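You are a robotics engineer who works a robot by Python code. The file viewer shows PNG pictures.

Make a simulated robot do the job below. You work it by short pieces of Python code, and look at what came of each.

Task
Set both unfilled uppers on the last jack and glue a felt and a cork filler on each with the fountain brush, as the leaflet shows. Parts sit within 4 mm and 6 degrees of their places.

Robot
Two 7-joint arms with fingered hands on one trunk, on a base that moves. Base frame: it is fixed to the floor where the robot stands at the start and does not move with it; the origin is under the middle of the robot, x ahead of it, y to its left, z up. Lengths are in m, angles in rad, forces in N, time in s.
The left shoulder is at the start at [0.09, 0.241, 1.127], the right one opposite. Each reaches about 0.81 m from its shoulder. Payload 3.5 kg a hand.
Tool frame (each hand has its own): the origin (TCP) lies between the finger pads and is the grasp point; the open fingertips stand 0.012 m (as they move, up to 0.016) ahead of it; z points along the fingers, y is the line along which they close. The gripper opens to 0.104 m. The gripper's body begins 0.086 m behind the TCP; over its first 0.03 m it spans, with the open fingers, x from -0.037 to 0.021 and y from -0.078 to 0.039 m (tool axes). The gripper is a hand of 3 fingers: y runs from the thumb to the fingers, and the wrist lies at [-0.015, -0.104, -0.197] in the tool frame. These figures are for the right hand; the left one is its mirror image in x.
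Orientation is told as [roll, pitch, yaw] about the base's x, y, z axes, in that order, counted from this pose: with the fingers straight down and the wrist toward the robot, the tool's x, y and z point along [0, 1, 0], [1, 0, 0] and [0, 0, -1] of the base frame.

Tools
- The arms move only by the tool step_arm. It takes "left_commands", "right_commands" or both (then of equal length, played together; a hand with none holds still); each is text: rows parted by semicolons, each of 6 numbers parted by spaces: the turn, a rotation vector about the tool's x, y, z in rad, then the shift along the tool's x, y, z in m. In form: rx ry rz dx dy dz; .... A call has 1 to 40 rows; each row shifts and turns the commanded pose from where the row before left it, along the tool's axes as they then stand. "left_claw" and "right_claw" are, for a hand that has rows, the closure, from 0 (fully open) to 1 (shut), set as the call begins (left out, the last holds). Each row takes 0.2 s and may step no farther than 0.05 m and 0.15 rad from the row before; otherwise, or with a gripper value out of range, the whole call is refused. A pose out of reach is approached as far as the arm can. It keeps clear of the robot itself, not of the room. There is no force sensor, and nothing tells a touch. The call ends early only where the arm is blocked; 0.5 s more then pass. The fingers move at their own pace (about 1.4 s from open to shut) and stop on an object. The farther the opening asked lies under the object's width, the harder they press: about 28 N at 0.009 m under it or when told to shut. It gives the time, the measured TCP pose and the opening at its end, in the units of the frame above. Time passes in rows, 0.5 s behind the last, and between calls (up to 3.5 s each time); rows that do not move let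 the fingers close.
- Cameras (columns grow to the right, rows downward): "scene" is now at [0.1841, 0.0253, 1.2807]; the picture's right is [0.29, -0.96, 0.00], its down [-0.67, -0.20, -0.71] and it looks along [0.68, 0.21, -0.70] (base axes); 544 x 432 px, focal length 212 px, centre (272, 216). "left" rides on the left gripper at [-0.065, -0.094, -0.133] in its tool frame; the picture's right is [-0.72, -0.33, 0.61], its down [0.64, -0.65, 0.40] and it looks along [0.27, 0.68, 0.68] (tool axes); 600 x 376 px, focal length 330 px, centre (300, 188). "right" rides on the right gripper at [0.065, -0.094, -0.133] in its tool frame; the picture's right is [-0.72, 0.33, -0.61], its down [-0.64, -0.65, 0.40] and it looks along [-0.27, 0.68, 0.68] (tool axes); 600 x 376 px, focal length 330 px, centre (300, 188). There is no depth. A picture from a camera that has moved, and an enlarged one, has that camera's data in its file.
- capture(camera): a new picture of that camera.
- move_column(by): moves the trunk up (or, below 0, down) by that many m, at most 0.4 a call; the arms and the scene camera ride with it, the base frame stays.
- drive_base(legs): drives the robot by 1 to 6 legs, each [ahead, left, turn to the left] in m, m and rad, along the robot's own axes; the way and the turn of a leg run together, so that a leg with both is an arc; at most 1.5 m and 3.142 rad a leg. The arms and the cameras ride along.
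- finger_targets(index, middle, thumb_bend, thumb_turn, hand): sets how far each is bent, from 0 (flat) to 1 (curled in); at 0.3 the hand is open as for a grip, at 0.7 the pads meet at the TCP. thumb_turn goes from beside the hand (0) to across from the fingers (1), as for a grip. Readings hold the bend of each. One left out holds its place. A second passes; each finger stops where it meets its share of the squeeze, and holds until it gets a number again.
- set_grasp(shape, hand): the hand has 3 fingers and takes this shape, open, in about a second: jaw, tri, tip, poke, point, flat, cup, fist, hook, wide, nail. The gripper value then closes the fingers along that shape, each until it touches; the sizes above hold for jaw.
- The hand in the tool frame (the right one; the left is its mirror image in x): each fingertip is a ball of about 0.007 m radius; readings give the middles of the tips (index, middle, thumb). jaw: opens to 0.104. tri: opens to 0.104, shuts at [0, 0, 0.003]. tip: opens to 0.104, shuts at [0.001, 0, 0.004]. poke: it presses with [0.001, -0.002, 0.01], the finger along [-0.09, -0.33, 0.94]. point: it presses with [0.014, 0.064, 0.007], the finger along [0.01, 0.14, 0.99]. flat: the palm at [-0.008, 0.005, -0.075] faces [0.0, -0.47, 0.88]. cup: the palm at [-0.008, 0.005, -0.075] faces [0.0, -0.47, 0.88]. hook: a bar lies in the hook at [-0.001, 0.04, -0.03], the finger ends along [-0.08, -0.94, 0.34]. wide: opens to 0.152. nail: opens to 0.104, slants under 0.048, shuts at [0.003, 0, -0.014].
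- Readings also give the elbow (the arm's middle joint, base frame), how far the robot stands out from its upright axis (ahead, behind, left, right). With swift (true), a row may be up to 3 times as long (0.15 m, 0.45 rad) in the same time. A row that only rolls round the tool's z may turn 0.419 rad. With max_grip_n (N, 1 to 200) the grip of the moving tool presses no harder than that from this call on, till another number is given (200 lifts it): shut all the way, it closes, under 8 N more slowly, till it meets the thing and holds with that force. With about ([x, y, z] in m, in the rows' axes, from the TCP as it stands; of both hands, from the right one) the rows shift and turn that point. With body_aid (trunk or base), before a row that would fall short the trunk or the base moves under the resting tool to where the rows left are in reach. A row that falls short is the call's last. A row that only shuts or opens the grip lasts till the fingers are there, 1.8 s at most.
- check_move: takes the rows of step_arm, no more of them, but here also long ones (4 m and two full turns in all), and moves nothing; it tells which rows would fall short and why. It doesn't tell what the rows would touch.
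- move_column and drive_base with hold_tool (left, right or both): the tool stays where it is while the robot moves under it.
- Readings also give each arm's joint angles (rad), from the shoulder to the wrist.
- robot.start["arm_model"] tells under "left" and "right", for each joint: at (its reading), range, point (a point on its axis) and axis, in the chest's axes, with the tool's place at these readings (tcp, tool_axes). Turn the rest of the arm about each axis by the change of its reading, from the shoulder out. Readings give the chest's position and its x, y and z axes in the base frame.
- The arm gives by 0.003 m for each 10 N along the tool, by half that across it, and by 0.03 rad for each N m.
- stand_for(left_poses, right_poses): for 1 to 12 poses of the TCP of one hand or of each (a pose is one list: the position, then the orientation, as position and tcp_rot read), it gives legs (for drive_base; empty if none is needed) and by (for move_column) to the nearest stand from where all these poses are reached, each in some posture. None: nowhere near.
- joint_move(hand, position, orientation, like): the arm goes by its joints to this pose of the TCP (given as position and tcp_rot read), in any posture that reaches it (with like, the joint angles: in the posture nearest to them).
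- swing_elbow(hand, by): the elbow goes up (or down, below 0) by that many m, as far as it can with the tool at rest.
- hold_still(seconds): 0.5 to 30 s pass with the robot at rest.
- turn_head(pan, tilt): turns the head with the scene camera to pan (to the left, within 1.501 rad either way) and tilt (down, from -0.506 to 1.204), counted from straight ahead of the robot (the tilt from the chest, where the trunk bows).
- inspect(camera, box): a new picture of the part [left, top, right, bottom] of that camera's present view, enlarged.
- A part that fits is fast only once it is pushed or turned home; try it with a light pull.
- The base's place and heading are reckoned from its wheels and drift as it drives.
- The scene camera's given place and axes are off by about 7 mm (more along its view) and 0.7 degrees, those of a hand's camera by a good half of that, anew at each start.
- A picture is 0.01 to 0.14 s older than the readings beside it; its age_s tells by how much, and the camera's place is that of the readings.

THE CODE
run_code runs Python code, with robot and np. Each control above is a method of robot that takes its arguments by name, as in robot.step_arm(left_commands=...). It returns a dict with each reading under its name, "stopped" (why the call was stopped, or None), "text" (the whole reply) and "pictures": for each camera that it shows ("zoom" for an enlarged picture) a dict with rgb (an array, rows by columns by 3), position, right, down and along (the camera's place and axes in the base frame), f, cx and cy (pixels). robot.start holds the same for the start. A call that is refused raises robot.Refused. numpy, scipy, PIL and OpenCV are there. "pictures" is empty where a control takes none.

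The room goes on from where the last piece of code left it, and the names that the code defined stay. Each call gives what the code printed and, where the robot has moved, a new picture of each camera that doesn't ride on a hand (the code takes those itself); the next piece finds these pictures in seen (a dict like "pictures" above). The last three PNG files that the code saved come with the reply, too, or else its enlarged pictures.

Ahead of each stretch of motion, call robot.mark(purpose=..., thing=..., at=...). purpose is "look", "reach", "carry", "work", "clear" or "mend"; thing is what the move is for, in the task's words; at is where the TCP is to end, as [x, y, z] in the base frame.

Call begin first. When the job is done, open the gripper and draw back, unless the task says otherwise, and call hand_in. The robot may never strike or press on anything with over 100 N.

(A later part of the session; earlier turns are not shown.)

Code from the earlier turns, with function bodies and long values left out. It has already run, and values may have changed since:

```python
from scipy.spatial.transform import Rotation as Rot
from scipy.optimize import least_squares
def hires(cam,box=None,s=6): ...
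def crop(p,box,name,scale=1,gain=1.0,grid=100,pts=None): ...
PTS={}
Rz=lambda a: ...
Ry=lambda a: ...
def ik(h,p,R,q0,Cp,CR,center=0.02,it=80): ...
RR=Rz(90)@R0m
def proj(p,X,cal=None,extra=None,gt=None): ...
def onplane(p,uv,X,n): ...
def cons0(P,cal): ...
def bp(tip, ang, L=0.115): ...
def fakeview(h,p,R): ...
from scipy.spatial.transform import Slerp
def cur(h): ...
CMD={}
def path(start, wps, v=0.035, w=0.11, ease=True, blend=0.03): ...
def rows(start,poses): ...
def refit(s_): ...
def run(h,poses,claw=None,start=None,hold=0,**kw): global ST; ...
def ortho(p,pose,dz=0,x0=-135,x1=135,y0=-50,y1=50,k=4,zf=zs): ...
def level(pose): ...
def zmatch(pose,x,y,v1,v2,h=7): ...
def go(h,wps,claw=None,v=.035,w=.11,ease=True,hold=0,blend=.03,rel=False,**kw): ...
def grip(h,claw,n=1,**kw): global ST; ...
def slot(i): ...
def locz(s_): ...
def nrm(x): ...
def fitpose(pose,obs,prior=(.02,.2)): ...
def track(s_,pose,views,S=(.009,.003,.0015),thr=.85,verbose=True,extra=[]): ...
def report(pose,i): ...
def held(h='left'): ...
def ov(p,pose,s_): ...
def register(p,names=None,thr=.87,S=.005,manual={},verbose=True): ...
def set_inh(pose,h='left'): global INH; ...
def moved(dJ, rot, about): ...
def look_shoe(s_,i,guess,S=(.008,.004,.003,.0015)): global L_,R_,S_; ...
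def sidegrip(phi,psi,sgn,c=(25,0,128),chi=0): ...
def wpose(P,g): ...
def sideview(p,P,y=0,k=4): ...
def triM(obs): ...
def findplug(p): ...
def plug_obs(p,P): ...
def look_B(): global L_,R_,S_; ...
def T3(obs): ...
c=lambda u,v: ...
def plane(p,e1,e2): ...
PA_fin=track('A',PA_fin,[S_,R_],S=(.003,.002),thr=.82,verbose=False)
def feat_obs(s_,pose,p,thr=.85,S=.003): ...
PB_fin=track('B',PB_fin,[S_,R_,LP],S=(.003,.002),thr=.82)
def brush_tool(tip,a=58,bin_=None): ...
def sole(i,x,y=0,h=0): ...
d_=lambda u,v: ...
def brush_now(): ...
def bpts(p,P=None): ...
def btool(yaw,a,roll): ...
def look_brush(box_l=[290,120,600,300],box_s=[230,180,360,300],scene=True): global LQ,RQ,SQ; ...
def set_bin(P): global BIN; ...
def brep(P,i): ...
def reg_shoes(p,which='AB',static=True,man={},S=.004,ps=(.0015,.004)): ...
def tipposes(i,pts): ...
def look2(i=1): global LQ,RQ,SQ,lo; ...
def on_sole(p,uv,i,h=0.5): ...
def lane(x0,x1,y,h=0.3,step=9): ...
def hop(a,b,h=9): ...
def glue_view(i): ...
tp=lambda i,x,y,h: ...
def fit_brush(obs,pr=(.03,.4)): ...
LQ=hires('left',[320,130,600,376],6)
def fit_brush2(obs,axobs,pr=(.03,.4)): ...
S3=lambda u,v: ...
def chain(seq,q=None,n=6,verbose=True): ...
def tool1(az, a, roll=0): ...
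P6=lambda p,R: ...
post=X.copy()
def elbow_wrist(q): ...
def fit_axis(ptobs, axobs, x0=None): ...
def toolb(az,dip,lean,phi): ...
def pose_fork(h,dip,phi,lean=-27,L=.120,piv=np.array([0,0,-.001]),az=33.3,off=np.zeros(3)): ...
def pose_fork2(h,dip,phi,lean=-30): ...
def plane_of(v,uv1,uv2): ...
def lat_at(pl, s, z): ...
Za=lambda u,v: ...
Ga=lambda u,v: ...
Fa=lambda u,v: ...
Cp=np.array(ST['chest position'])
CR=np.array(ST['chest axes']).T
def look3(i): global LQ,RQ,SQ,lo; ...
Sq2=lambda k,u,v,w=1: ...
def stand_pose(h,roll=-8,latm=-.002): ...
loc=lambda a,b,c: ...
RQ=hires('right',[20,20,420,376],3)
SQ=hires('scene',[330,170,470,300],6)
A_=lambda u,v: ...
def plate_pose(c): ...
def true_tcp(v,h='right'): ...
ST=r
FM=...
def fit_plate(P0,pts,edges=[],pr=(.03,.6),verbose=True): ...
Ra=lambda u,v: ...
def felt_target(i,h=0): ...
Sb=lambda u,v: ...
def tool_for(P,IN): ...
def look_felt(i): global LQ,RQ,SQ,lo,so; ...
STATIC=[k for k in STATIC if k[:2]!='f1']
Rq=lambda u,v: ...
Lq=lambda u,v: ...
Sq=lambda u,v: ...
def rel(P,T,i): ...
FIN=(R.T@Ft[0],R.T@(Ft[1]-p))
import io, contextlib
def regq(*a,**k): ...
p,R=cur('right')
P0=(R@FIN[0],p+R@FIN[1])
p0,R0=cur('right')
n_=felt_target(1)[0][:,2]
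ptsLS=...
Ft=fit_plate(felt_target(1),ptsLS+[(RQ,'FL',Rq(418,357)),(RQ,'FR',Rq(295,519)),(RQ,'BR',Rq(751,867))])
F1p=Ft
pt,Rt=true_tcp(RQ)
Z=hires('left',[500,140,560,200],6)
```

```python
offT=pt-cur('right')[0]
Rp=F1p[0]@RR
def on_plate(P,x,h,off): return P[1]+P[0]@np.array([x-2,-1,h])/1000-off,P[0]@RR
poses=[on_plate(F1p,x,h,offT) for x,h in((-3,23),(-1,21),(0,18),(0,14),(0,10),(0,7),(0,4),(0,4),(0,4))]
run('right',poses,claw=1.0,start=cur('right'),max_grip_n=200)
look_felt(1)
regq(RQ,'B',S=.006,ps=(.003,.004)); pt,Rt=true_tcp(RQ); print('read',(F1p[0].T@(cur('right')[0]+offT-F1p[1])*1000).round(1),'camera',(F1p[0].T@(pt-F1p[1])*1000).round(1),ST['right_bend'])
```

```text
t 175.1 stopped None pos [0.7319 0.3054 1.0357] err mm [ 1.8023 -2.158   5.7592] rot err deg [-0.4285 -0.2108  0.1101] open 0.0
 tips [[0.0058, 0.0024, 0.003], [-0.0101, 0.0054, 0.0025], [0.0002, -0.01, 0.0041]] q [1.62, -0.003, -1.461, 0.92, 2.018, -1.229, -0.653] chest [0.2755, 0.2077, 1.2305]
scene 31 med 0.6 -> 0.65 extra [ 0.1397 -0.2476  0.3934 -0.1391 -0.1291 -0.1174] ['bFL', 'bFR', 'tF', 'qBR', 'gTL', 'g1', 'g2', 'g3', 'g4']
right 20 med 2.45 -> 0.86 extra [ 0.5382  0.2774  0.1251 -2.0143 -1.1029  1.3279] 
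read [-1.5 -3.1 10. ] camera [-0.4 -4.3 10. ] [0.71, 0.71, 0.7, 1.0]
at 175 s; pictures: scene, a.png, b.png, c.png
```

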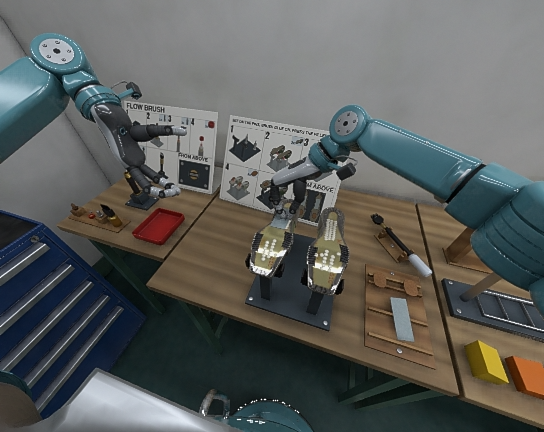

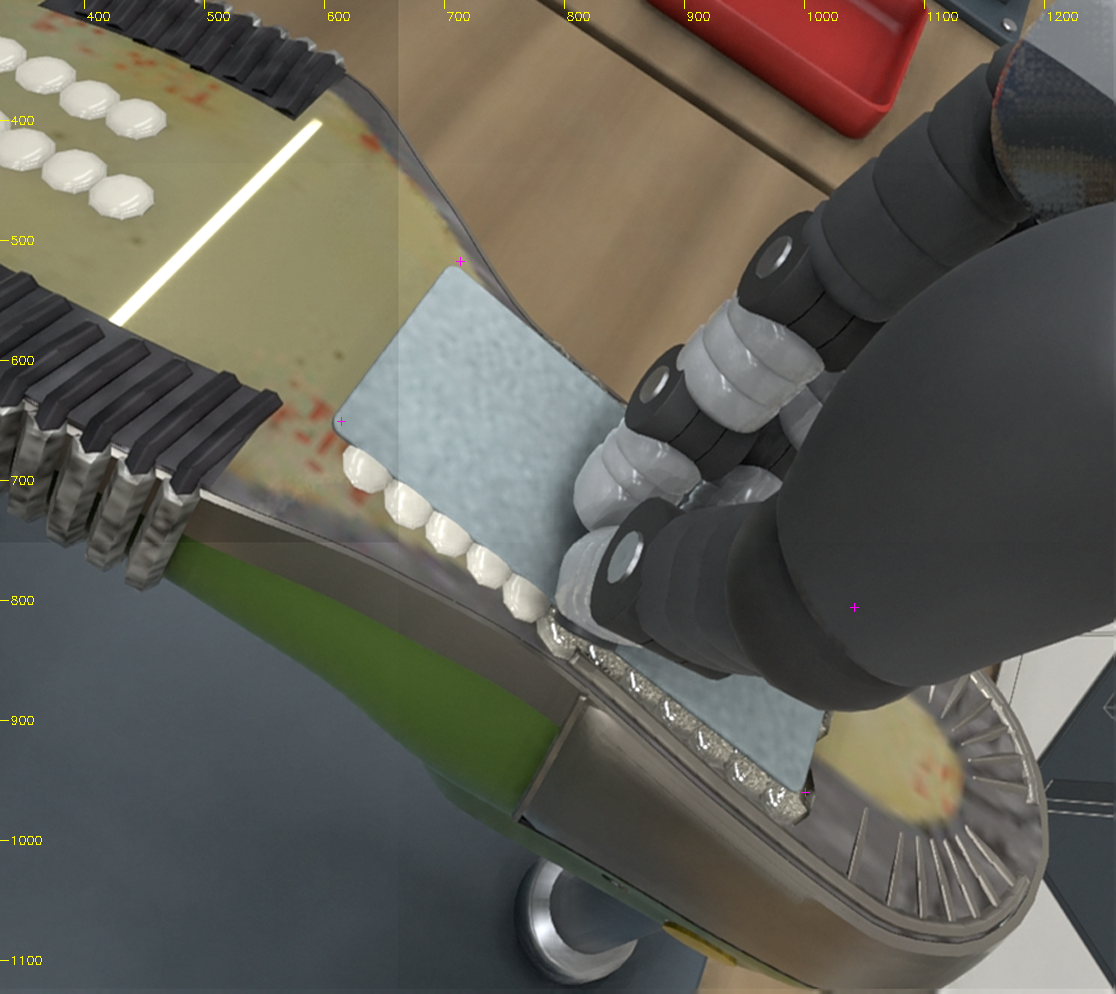

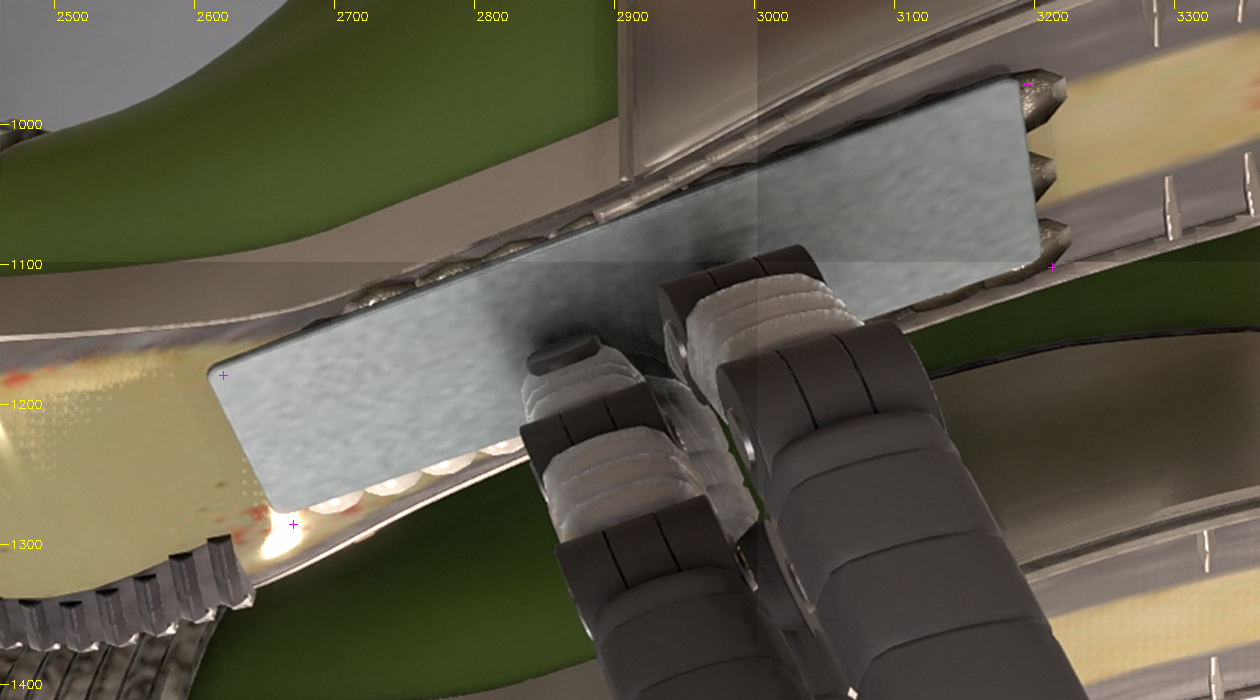

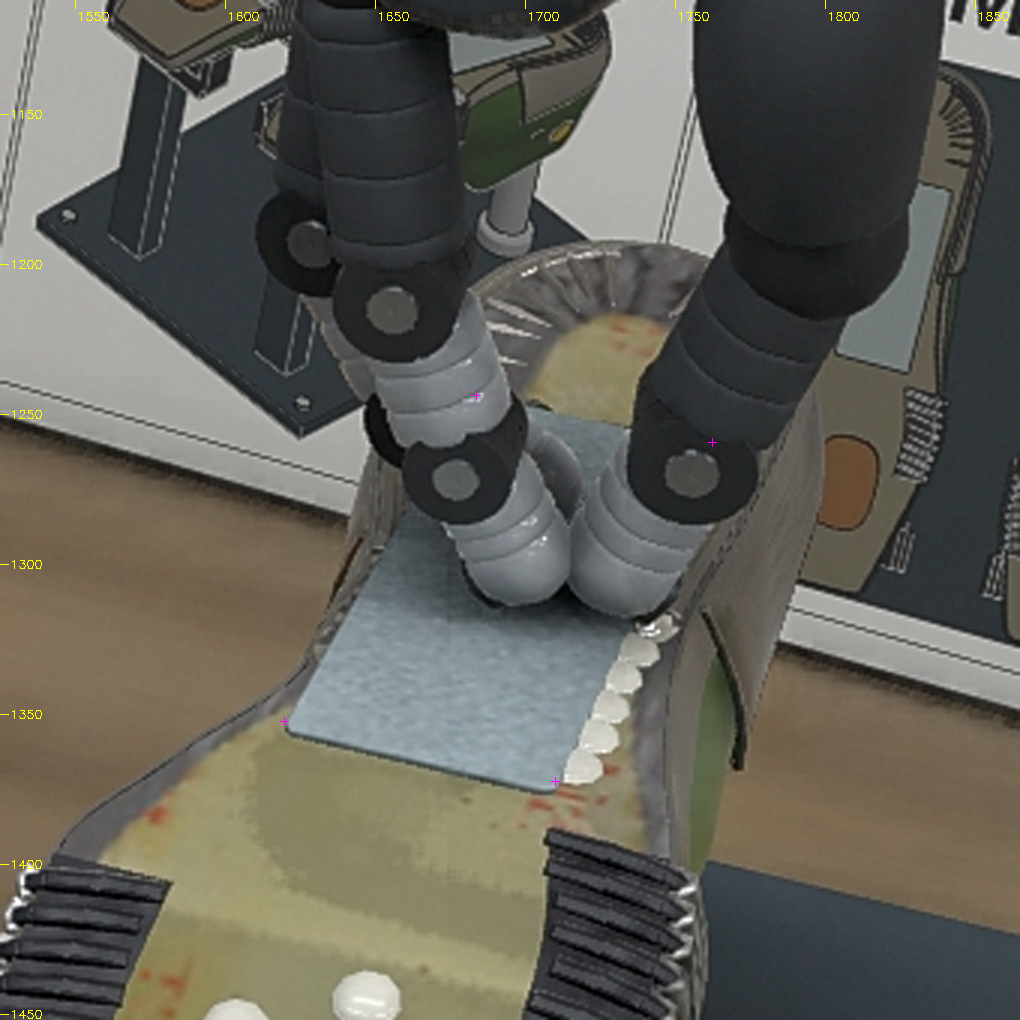

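```python
def on_plate(P,x,h,off,y=0): return P[1]+P[0]@np.array([x-2,y,h])/1000-off,P[0]@RR
seq=[(0,13),(14,17),(27,15),(27,9),(27,5),(27,5),(27,13),(10,18),(-12,18),(-27,15),(-27,9),(-27,5),(-27,5),(-27,14),(-27,32)]
poses=[on_plate(F1p,x,h,offT,y=1) for x,h in seq]
run('right',poses,start=CMD['right'])
look_felt(1)
```

```text
t 178.6 stopped None pos [0.7092 0.3107 1.0645] err mm [-0.8455  1.1271  1.2298] rot err deg [-0.2528  0.0729  0.2835] open 0.0
 tips [[0.0058, -0.0023, 0.0017], [-0.0124, 0.0039, 0.0031], [-0.0042, 0.0031, 0.0001]] q [1.677, 0.051, -1.463, 1.084, 2.032, -1.204, -0.529] chest [0.2774, 0.2089, 1.2266]
scene 28 med 0.72 -> 0.64 extra [ 0.0867 -0.3175  0.2092 -0.3325 -0.0829 -0.4319] ['bFL', 'bFR', 'tF', 'qBR', 'gTL', 'g1', 'g2', 'g4']
at 179 s; pictures: scene, a.png, b.png, c.png
```

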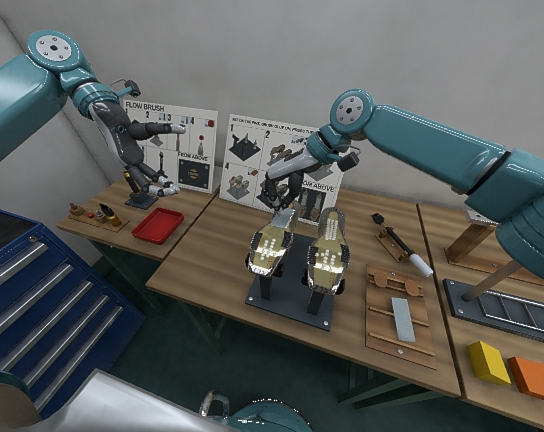

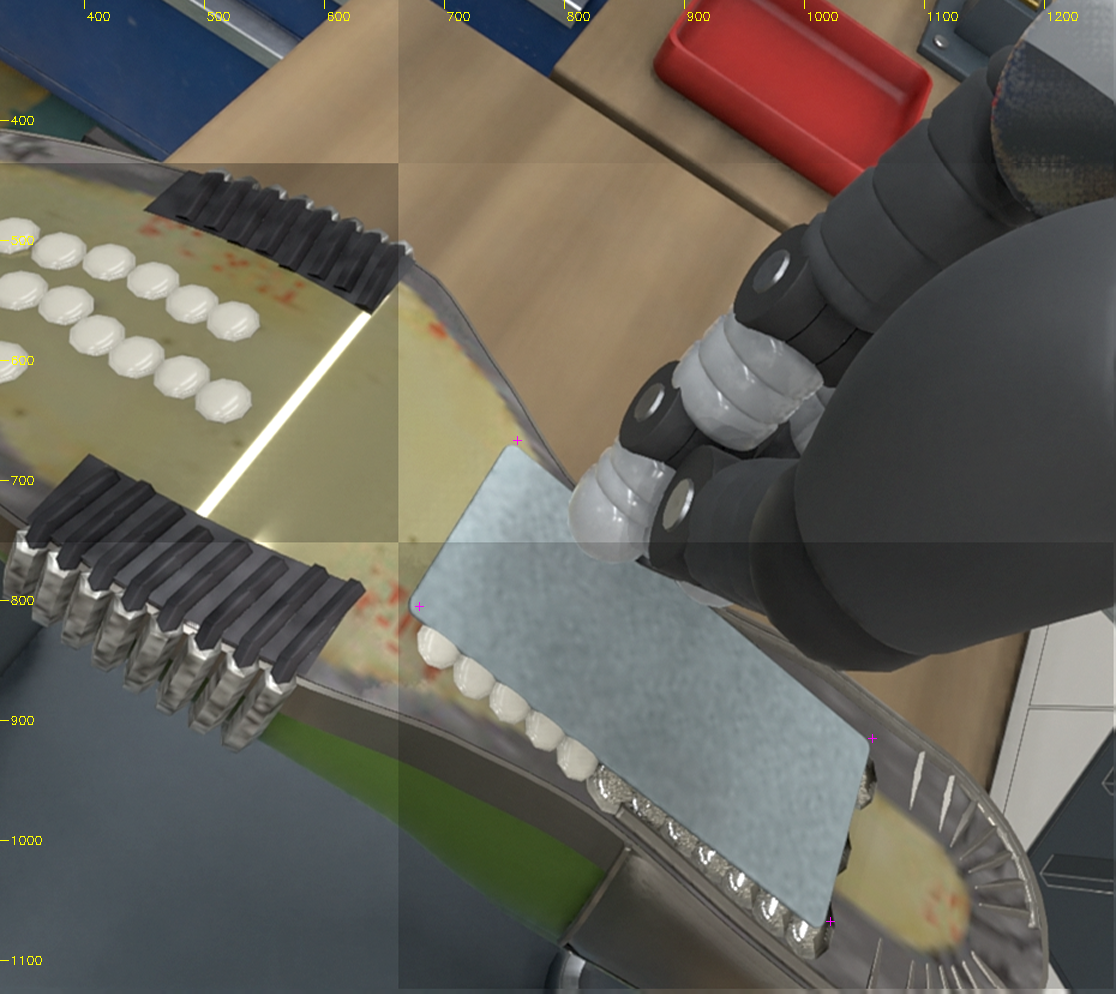

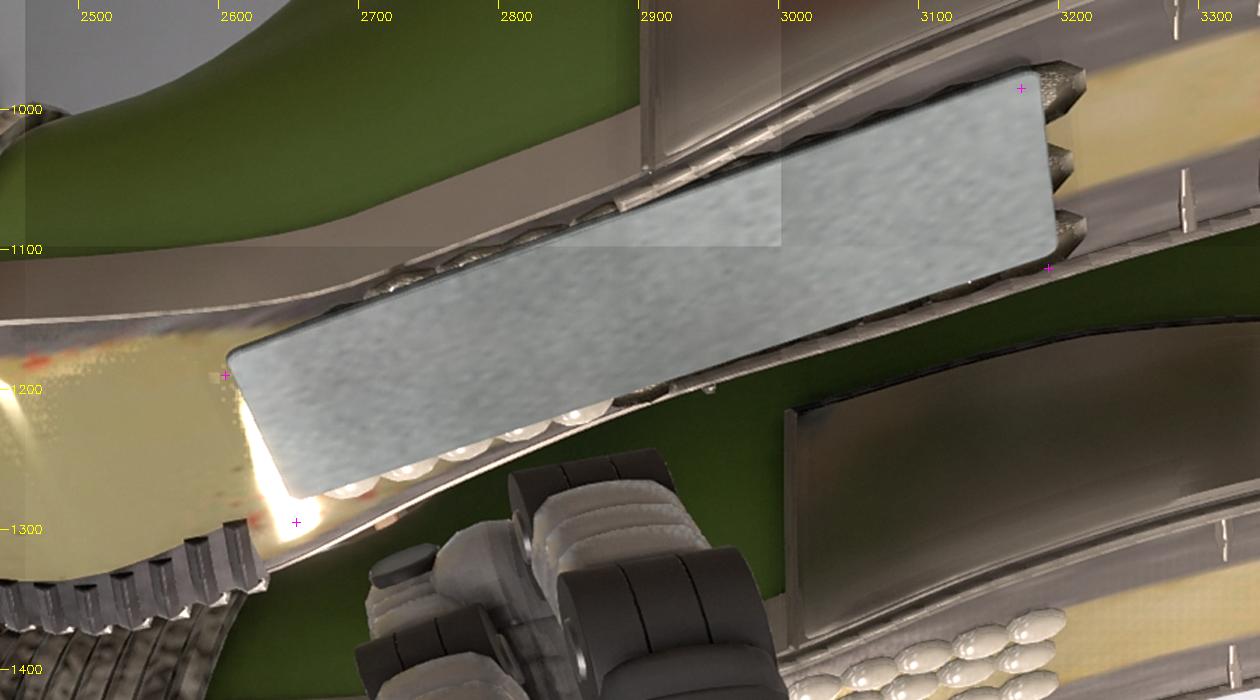

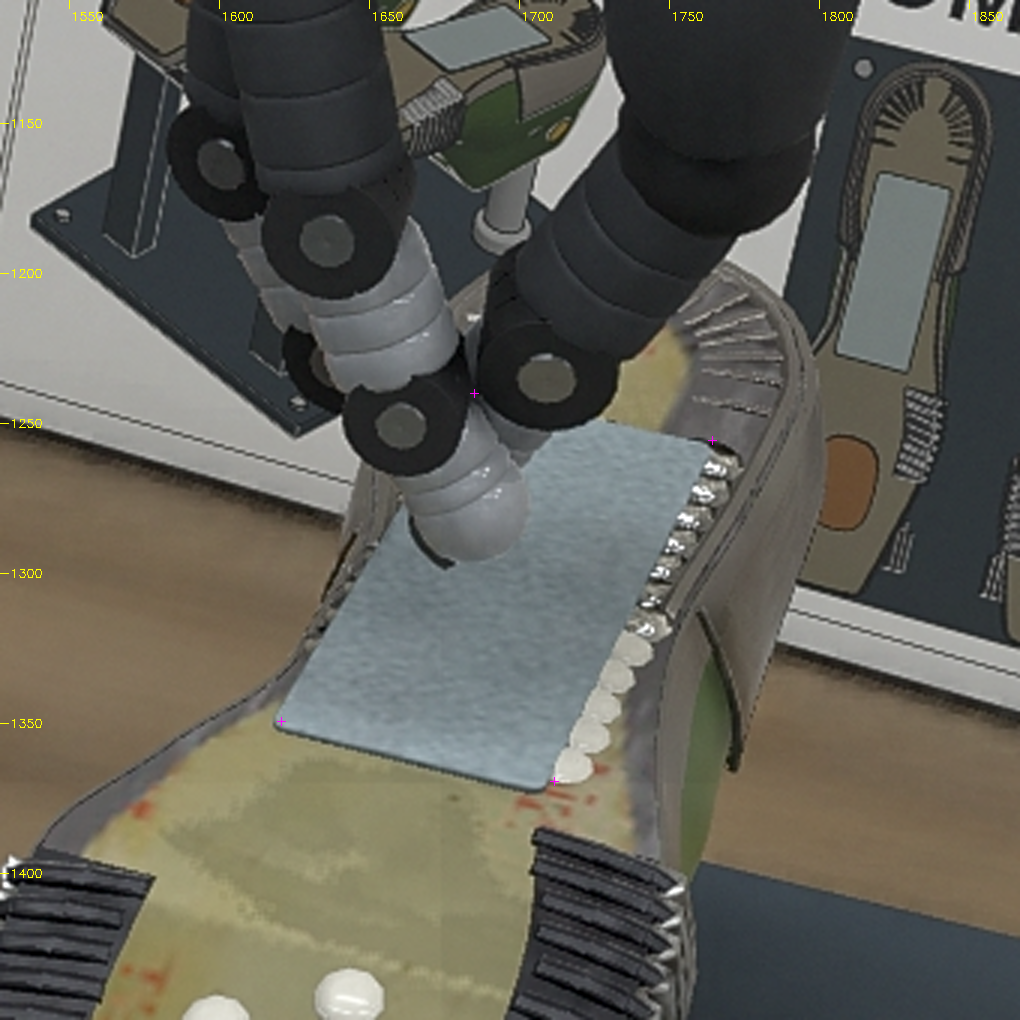

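```python
SQ=hires('scene',[230,150,370,345],6); register(SQ,names=[k for k in STATIC if k[0] not in 'fc'])
regq(LQ,'A')
print('before'); report(PA_fin,-1); report(PB_fin,1)
PAn=track('A',PA_fin,[SQ],S=(.005,.003,.0015)); report(PAn,-1)
PBn=track('B',PB_fin,[SQ,LQ],S=(.005,.003,.0015)); report(PBn,1)
crop(SQ,[1380,1130,2200,1800],'a.png',1.4,1.3,100)
```

```text
scene 28 med 0.18 -> 0.22 extra [-0.0253 -0.0103 -0.1673 -0.0297  0.0513 -0.0777] ['bFL', 'bFR', 'tF', 'qBR', 'gTL', 'g1', 'g2', 'g4']
left 12 med 2.29 -> 1.87 extra [-0.0772  0.155   0.7596 -1.3598  0.7466  1.1543] 
before
euler deg [-0.1568 -0.8752 -0.4407] hole [ 1.7342 -0.8894  1.1636] heel [ 0.4682 -0.6524  1.1536] toe [ 0.191   0.8661 -1.7509]
euler deg [-1.2969 -0.507   0.2925] hole [-0.2612 -1.9965  1.3002] heel [-1.0049 -0.1217  1.2757] toe [-1.1742 -0.6399 -0.4113]
{'srT1': 0.2, 'srT2': 0.9, 'slT1': 1.4, 'st3': 0.3, 'st4': 1.5, 'st7': 2.3, 'st8': 0.9, 'st10': 0.4} sd [ 1.9458  0.3565  2.2993 13.364   5.9251  2.7574]
euler deg [-0.1967 -1.2295 -0.322 ] hole [ 4.9977 -1.5207 -0.7873] heel [ 3.2184 -1.2258 -0.8069] toe [ 2.8364 -0.0871 -4.8885]
{'srT1': 0.7, 'srT2': 0.6, 'slT1': 1.6, 'st3': 1.0, 'st5': 1.4, 'st10': 0.9, 'lrT2': 2.4, 'llT2': 0.7, 'lt1': 1.0, 'lt6': 2.4, 'lt8': 2.7, 'lt9': 1.1, 'lt13': 1.1, 'lt14': 2.8} sd [ 0.1597  0.2038  0.2319 11.5108  2.518   2.6267]
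euler deg [-1.4284 -0.5856 -0.4909] hole [ 0.2677 -1.9069  0.7601] heel [-0.5625  0.1693  0.73  ] toe [-0.7457  2.2972 -1.219 ]
at 179 s; pictures: a.png
```

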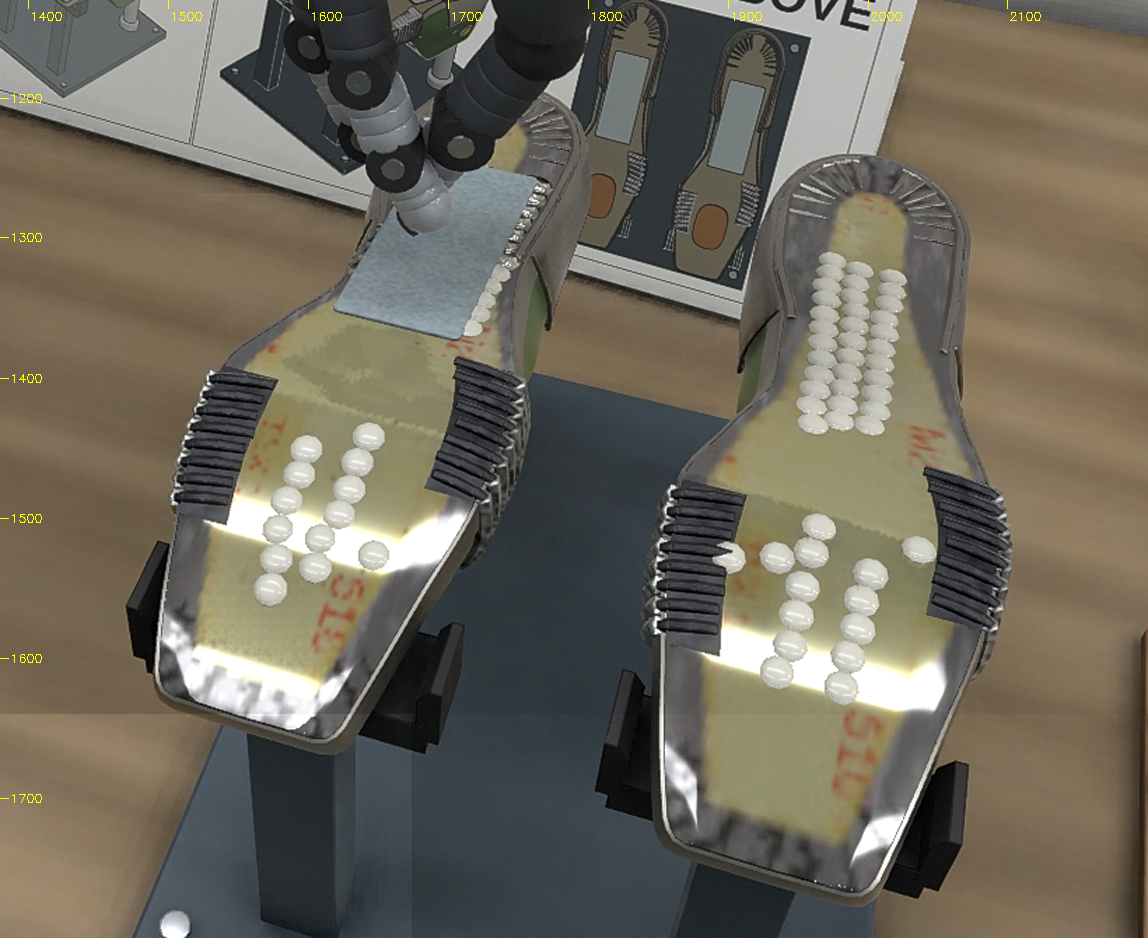

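```python
PB_old=PB_fin; PB_fin=PBn
F2=plate_pose([PTS['f2'+k] for k in('BL','BR','FR','FL')])[0]
F2=(Ry(-12)@Rz(9.1),F2[1])
def pinch_pose(P,x,h): return P[1]+P[0]@np.array([x,.6,h])/1000,P[0]@RR
hov=pinch_pose(F2,27,32); p0,R0=cur('right'); sl=Slerp([0,1],Rot.from_matrix([R0,hov[1]]))
wps=[([.705,.27,1.095],sl(.1).as_matrix()),([.68,.12,1.085],sl(.65).as_matrix()),([.655,.02,1.0],hov[1]),pinch_pose(F2,27,60),hov]
poses=path(cur('right'),wps,.04,.13,blend=.025)
q=np.array(ST['right_joint angles'])
for p_,R_ in poses: 
    q,e,m=ik('right',p_,R_,q,Cp,CR); el,wr=elbow_wrist(q); print(p_.round(3),round(e,4),round(m,2),'wrist-post',np.linalg.norm((wr-post)[:2]).round(3),wr[2].round(3))
robot.mark(purpose='reach',thing='second felt filler',at=pinch_pose(F2,27,4)[0].tolist())
run('right',poses,claw=.55,start=cur('right'))
RT=hires('right',[60,40,420,376],3); STr=hires('scene',[340,250,470,370],6); register(STr)
register(RT)
cs=[PTS['f2'+k] for k in('BL','BR','FR','FL')]
crop(RT,[180,120,1260,1128],'a.png',1,1.2,100,pts=[proj(RT,x) for x in cs])
crop(STr,[2100,1600,2700,2160],'b.png',1.8,1.3,100,pts=[proj(STr,x) for x in cs])
```

```text
[0.708 0.297 1.074] 0.0 0.46 wrist-post 0.356 1.264
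[0.704 0.266 1.091] 0.0 0.57 wrist-post 0.326 1.282
[0.699 0.231 1.092] 0.0 0.65 wrist-post 0.291 1.286
[0.692 0.195 1.09 ] 0.0 0.66 wrist-post 0.256 1.286
[0.686 0.159 1.088] 0.0 0.68 wrist-post 0.222 1.285
[0.68  0.124 1.082] 0.0 0.69 wrist-post 0.191 1.281
[0.674 0.094 1.063] 0.0 0.63 wrist-post 0.167 1.262
[0.667 0.066 1.039] 0.0 0.56 wrist-post 0.148 1.239
[0.66  0.039 1.016] 0.0 0.5 wrist-post 0.133 1.216
[0.656 0.017 0.988] 0.0 0.48 wrist-post 0.124 1.187
[0.656 0.005 0.954] 0.0 0.52 wrist-post 0.116 1.153
[ 0.66  -0.003  0.918] 0.0 0.58 wrist-post 0.109 1.118
[ 0.662 -0.003  0.906] 0.0 0.6 wrist-post 0.107 1.105
t 181.7 stopped None pos [ 0.662  -0.0039  0.902 ] err mm [-0.2038 -1.2491 -3.8465] rot err deg [ 0.4088 -0.0586  0.1063] open 0.0449
 tips [[0.006, 0.0308, 0.0041], [-0.0106, 0.0304, 0.0038], [0.0006, -0.0309, 0.0028]] q [1.332, 1.093, -1.56, 1.899, 1.801, -0.85, -1.201] chest [0.2767, 0.2088, 1.2289]
scene 39 med 1.09 -> 0.89 extra [-0.1361 -0.1146  0.0401 -0.0955 -0.0953  0.2055] ['bFL', 'bFR', 'tB', 'tF', 'f2FR', 'f2FL', 'qBL', 'qBR', 'gTL', 'g1', 'g3', 'g4', 'c1']
right 4 med 3.37 -> 0.43 extra [-0.374   0.5986  0.5776 -0.5278 -0.8105 -0.4134] ['bFR', 'tF', 'f2BL', 'f2FR']
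at 182 s; pictures: scene, a.png, b.png
```

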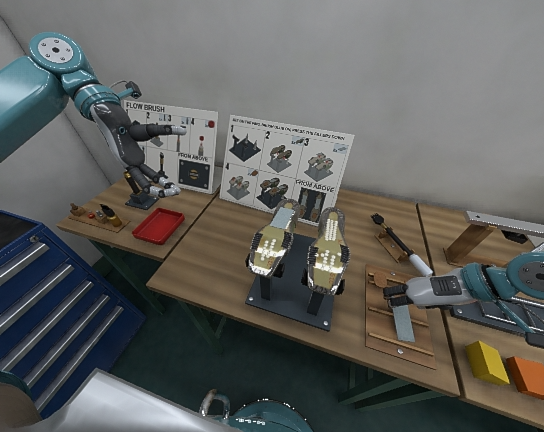

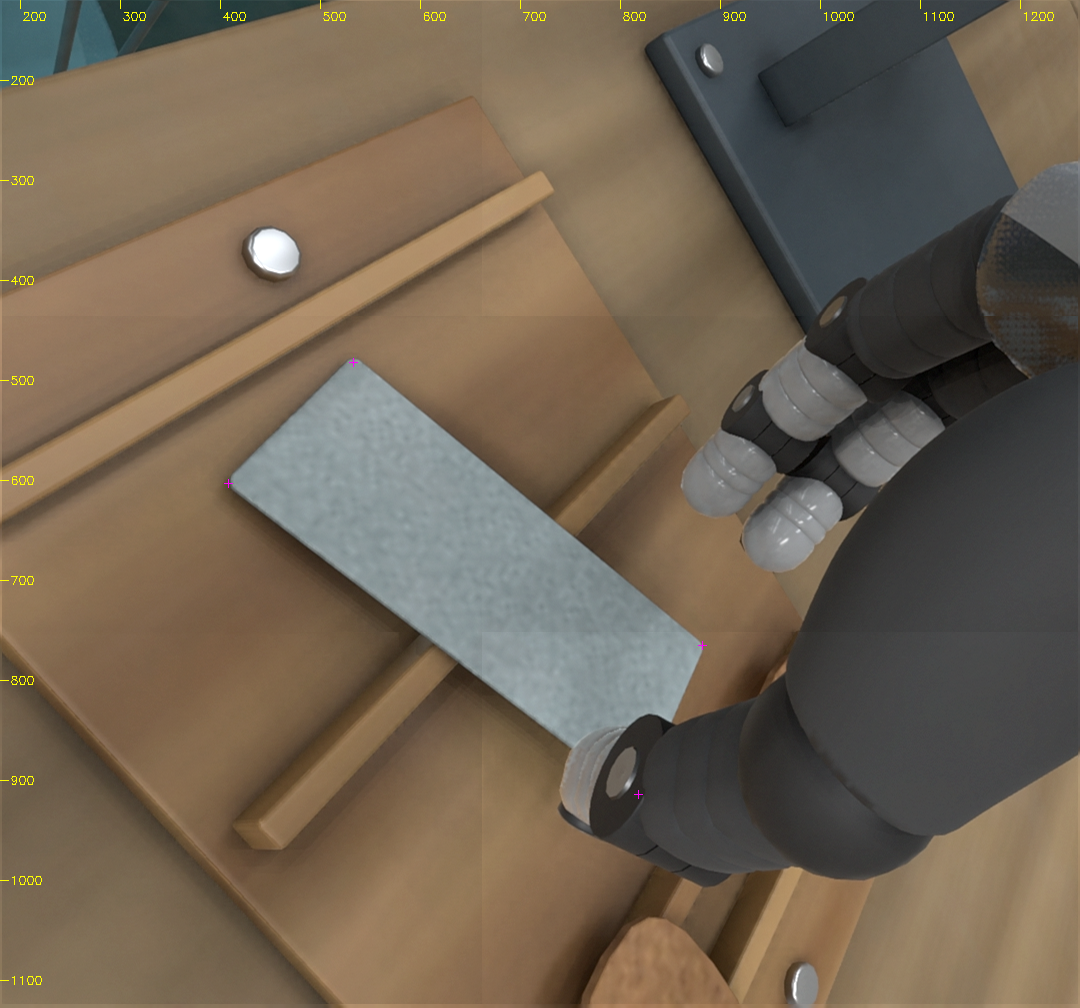

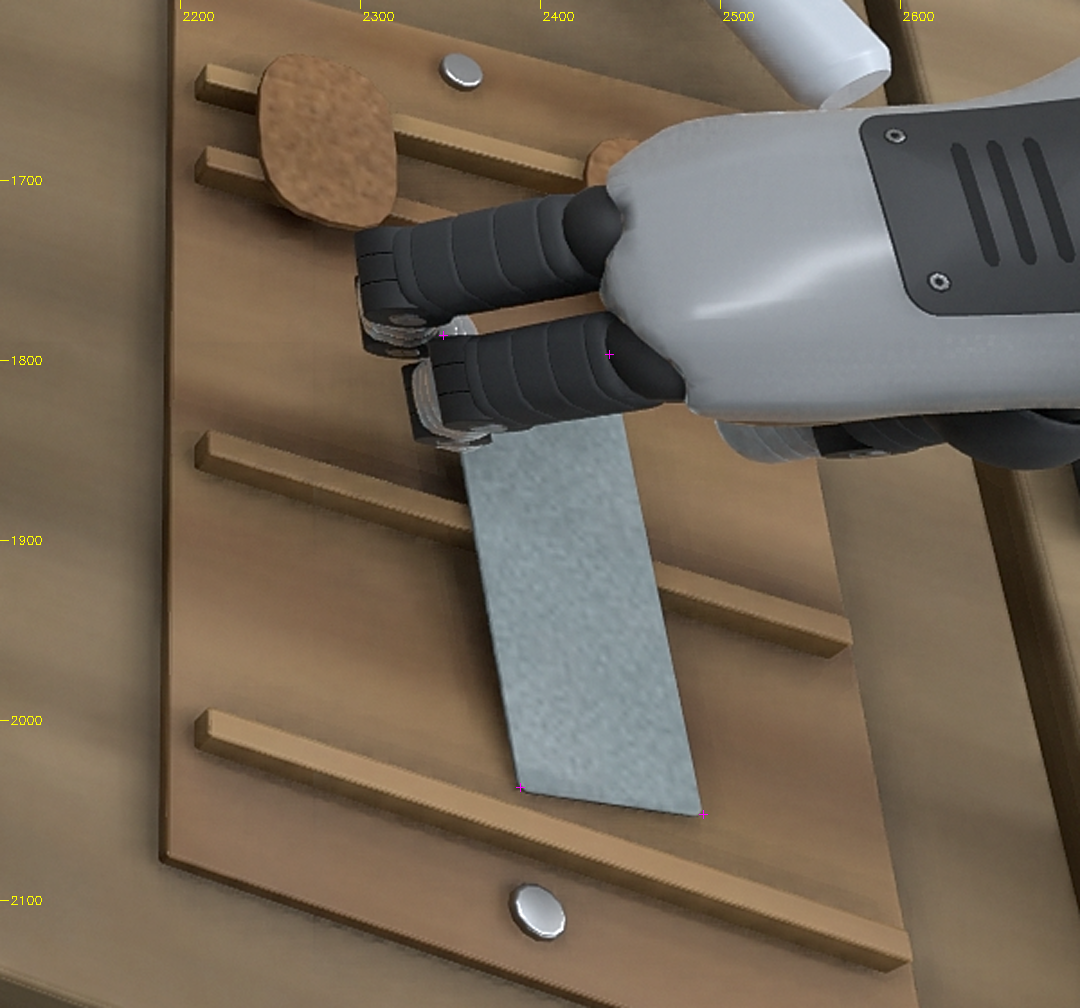

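```python
Ra=lambda u,v:(180+u,120+v); Sb=lambda u,v:(2100+u/1.8,1600+v/1.8)
def reg_man(v,L,ps=(.0015,.003)):
    s=least_squares(lambda e:np.r_[np.concatenate([(proj(v,X,extra=e)-np.array(uv))*np.linalg.norm(X-v['position'])/v['f']/.0003 for X,uv in L]),e[:3]/ps[0],e[3:]/ps[1]],np.zeros(6),x_scale=.001,loss='soft_l1'); v['extra']=s.x; print('extra',(s.x*1000).round(1),s.fun.round(1))
reg_man(RT,[(PTS['tF'],Ra(271,251)),(PTS['bFR'],Ra(711,59)),(PTS['tB'],Ra(803,985)),(PTS['f2FL'],Ra(355,360)),(PTS['f2FR'],Ra(229,482)),(PTS['f2BL'],Ra(703,648))])
F2=fit_plate(F2,[(RT,'FL',Ra(355,360)),(RT,'FR',Ra(229,482)),(RT,'BL',Ra(703,648)),(STr,'FL',Sb(522,789)),(STr,'FR',Sb(701,813))],[(RT,'R',Ra(572,747)),(STr,'R',Sb(622,416)),(STr,'L',Sb(461,455))])
pt,Rt=true_tcp(RT); off=pt-cur('right')[0]; print(off*1000,(F2[0].T@(pt-F2[1])*1000).round(1))
tp_,Rp_=pinch_pose(F2,27,4.3)
go('right',[(tp_-off,Rp_)],v=.013)
RT2=hires('right',[60,40,420,376],3); STr=hires('scene',[340,250,470,370],6); register(STr)
crop(RT2,[180,120,1260,1128],'a.png',1,1.2,100)
crop(STr,[2250,1680,2600,2080],'b.png',2.8,1.4,50)
```

```text
extra [-0.5  0.7  0.3 -1.   0.3 -0.6] [ 3.8 -0.   0.  -0.2  0.3  0.5 -1.2  0.8  0.1  0.1 -1.1 -2.4 -0.3  0.5  0.2 -0.3  0.1 -0.2]
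res [-0.1 -0.4  0.2  0.9 -1.1 -0.6 -0.8 -0.7  0.4  0.3  0.4  0.3 -1.5] centre [ 0.643  -0.0075  0.8688] euler [ -1.9 -11.6   8.8]
[ 0.5845 -0.4896 -0.6997] [26.  -0.9 27.8]
t 182.9 stopped None pos [ 0.6695 -0.001   0.8799] err mm [1.8874 1.3426 0.788 ] rot err deg [-0.2926  0.0865  0.0362] open 0.0449
 tips [[0.006, 0.0308, 0.0041], [-0.0106, 0.0304, 0.0038], [0.0006, -0.0309, 0.0028]] q [1.295, 1.047, -1.571, 1.838, 1.778, -0.826, -1.21] chest [0.2768, 0.2088, 1.2289]
scene 40 med 1.04 -> 0.87 extra [-0.2348 -0.1047  0.1116 -0.1295  0.0539  0.1375] ['bFL', 'bFR', 'tB', 'tF', 'f2FR', 'f2FL', 'qBL', 'qBR', 'gTL', 'g1', 'g2', 'g3', 'g4', 'c1']
at 183 s; pictures: scene, a.png, b.png
```

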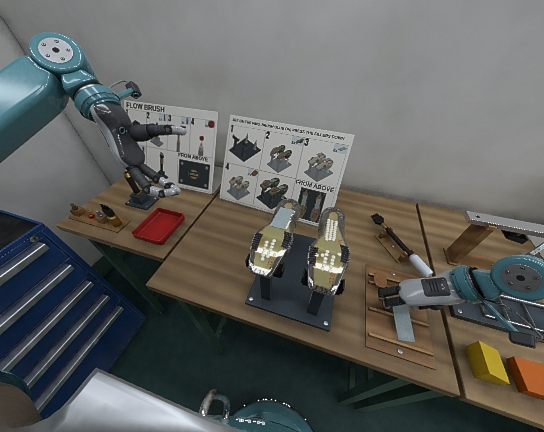

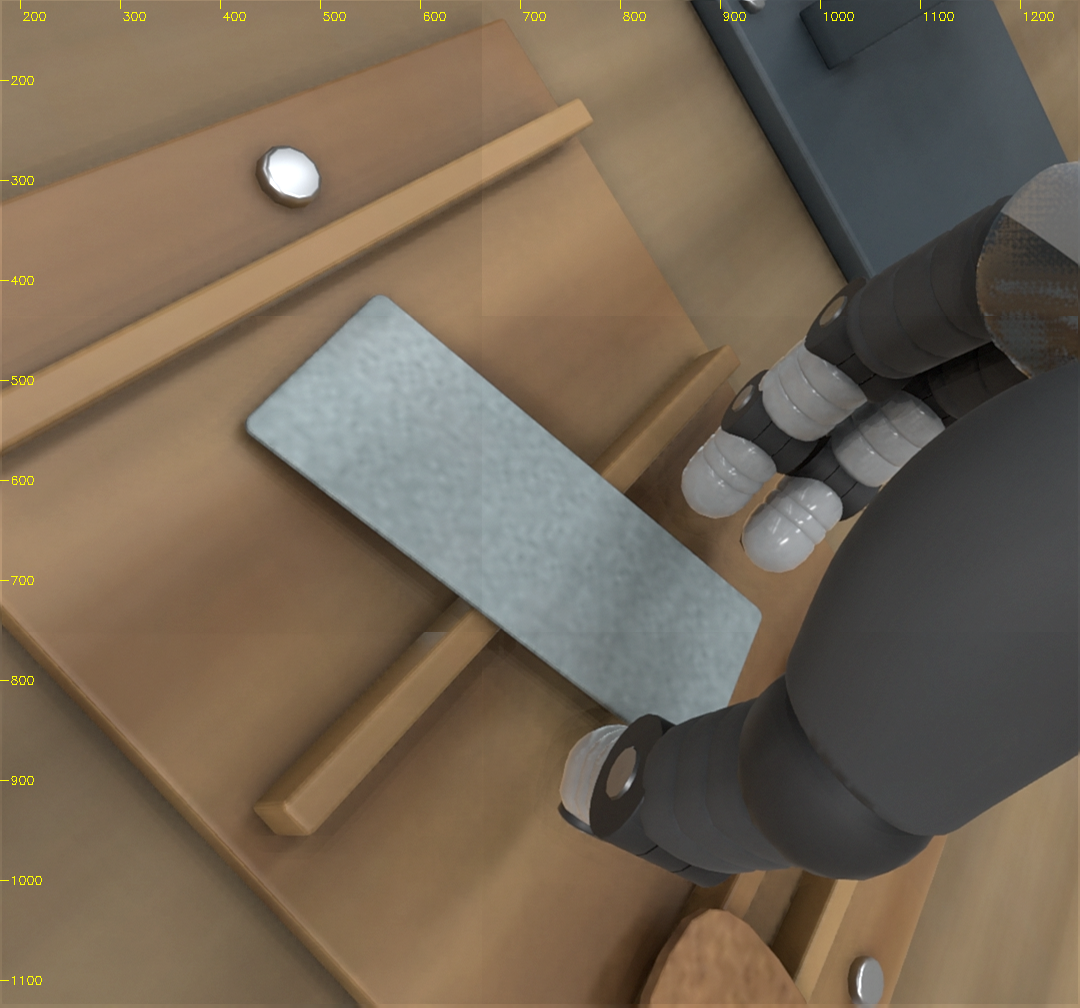

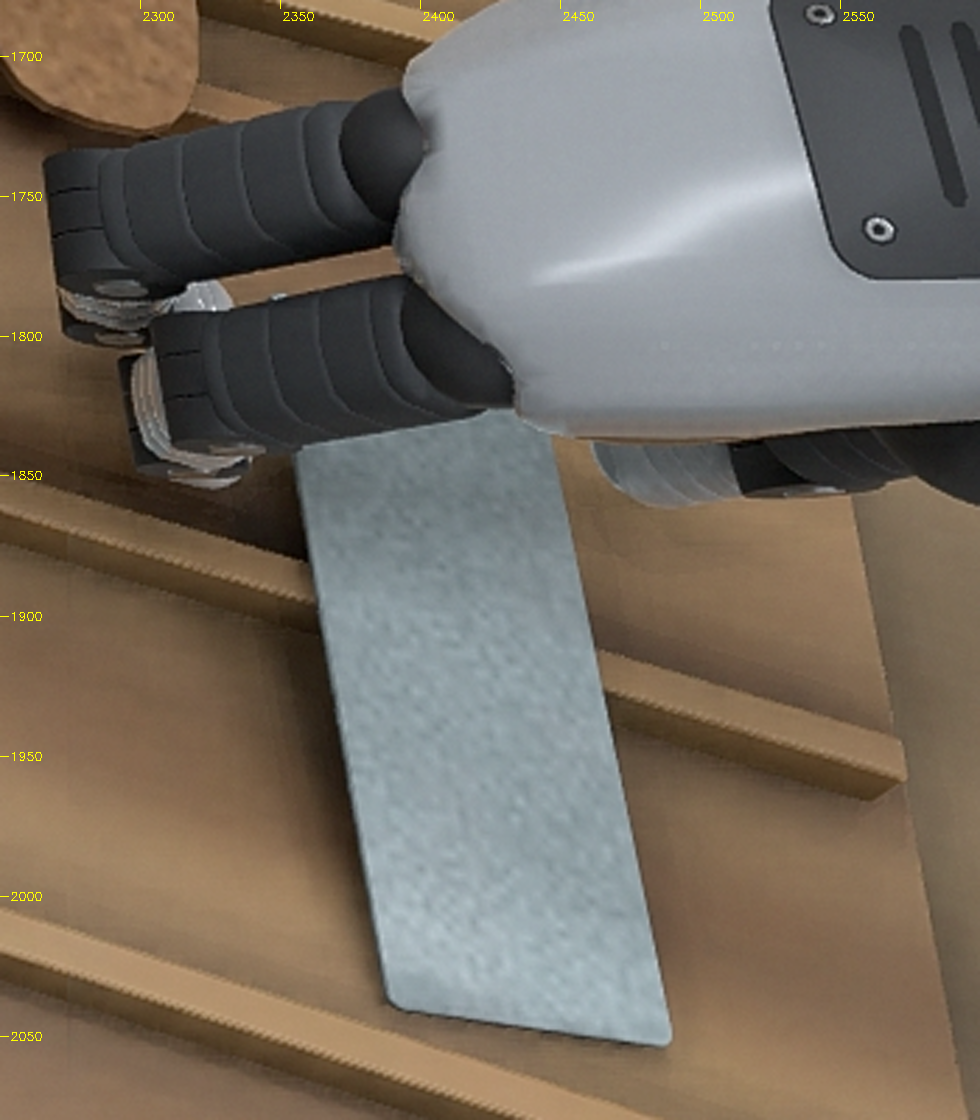

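```python
Wc=lambda P,k:P[0]@FM[k]+P[1]
reg_man(RT2,[(PTS['tF'],Ra(290,173)),(PTS['tB'],Ra(868,980)),(Wc(F2,'FL'),Ra(380,295)),(Wc(F2,'FR'),Ra(247,426)),(Wc(F2,'BL'),Ra(762,616))])
pt,Rt=true_tcp(RT2); print((pt-cur('right')[0])*1000,(F2[0].T@(pt-F2[1])*1000).round(1))
tipsw=[pt+Rt@np.array(t) for t in ST['right_fingertips']]; print([(F2[0].T@(t-F2[1])*1000).round(1) for t in tipsw])
crop(STr,[2250,1740,2560,1900],'b.png',4,1.4,20,pts=[proj(STr,t+Rt@d*.007) for t in tipsw for d in(np.zeros(3),[0,0,0])])
for t in tipsw: print((proj(STr,t)-[2250,1740])*4, 'r',.007*STr['f']/((t-STr['position'])@STr['along'])*4)
```

```text
extra [ 0.8  0.3  0.7 -2.   1.1  2.1] [ 2.3 -0.1  0.1  0.6  0.6 -0.1 -0.8  0.6 -2.1 -1.8  0.5  0.2  0.5 -0.7  0.4  0.7]
[1.156  0.5016 0.1171] [30.1  2.5  5.4]
[array([24.1, 33.3,  1.1]), array([40.7, 32.9,  1.4]), array([ 29.4, -28.4,   2.7])]
[262.7805 378.6893] r 70.33064672784518
[242.104  206.4784] r 69.12936842265883
[917.3936 401.033 ] r 71.20109737630793
at 183 s; pictures: b.png
```

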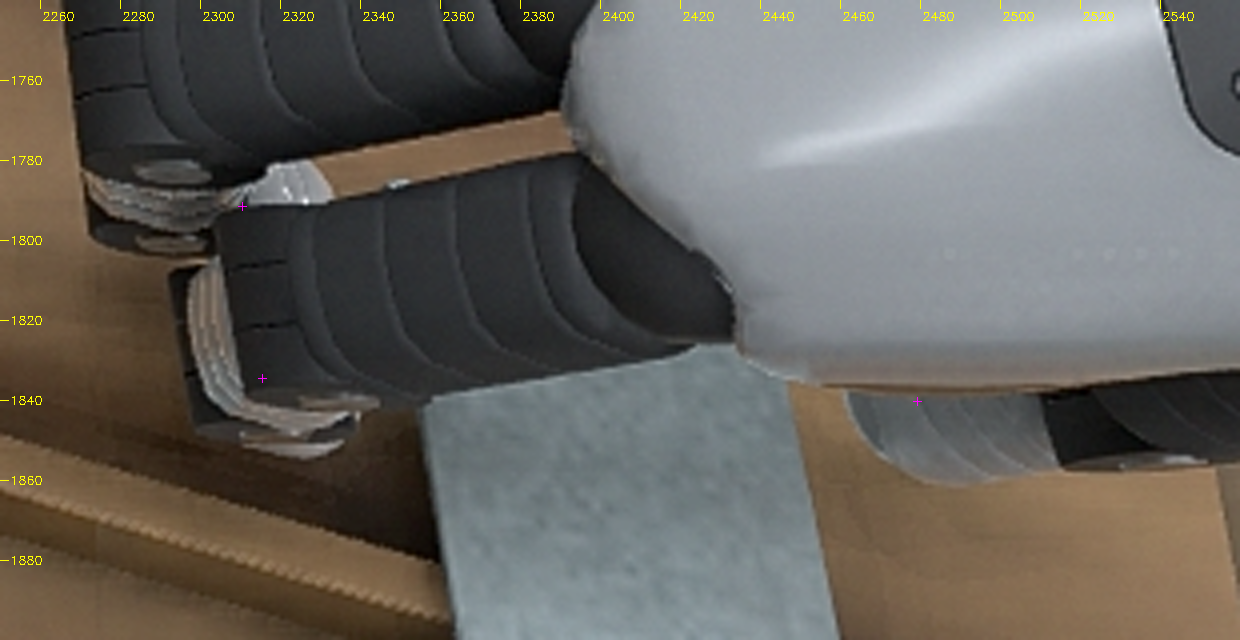

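```python
RZ=hires('right',[270,170,350,250],6); RZ['extra']=RT2['extra']
crop(RZ,[1650,1050,2100,1500],'a.png',2.2,1.2,50,pts=[proj(RZ,t) for t in tipsw])
crop(STr,[2280,1770,2370,1870],'b.png',10,1.6,10,pts=[proj(STr,t) for t in tipsw]+[proj(STr,Wc(F2,'BL')),proj(STr,(Wc(F2,'BL')*.7+Wc(F2,'FL')*.3))])
S4=lambda u,v:(2250+u/4,1740+v/4)
for a,b in((Ra(716,483),S4(300,387)),(Ra(777,537),S4(265,228))):
    X,e=T3([(RT2,a),(STr,b)]); print((F2[0].T@(X-F2[1])*1000).round(1),e)
X,e=T3([(RT2,Ra(762,616)),(STr,S4(392,183))]); print('BL',(F2[0].T@(X-F2[1])*1000).round(1),e)
```

```text
[22.9 31.3  4.8] [0.4, 0.2]
[39.1 31.7  4.1] [4.9, 2.5]
BL [45.4 17.2  0.3] [1.1, 0.5]
at 183 s; pictures: a.png, b.png
```

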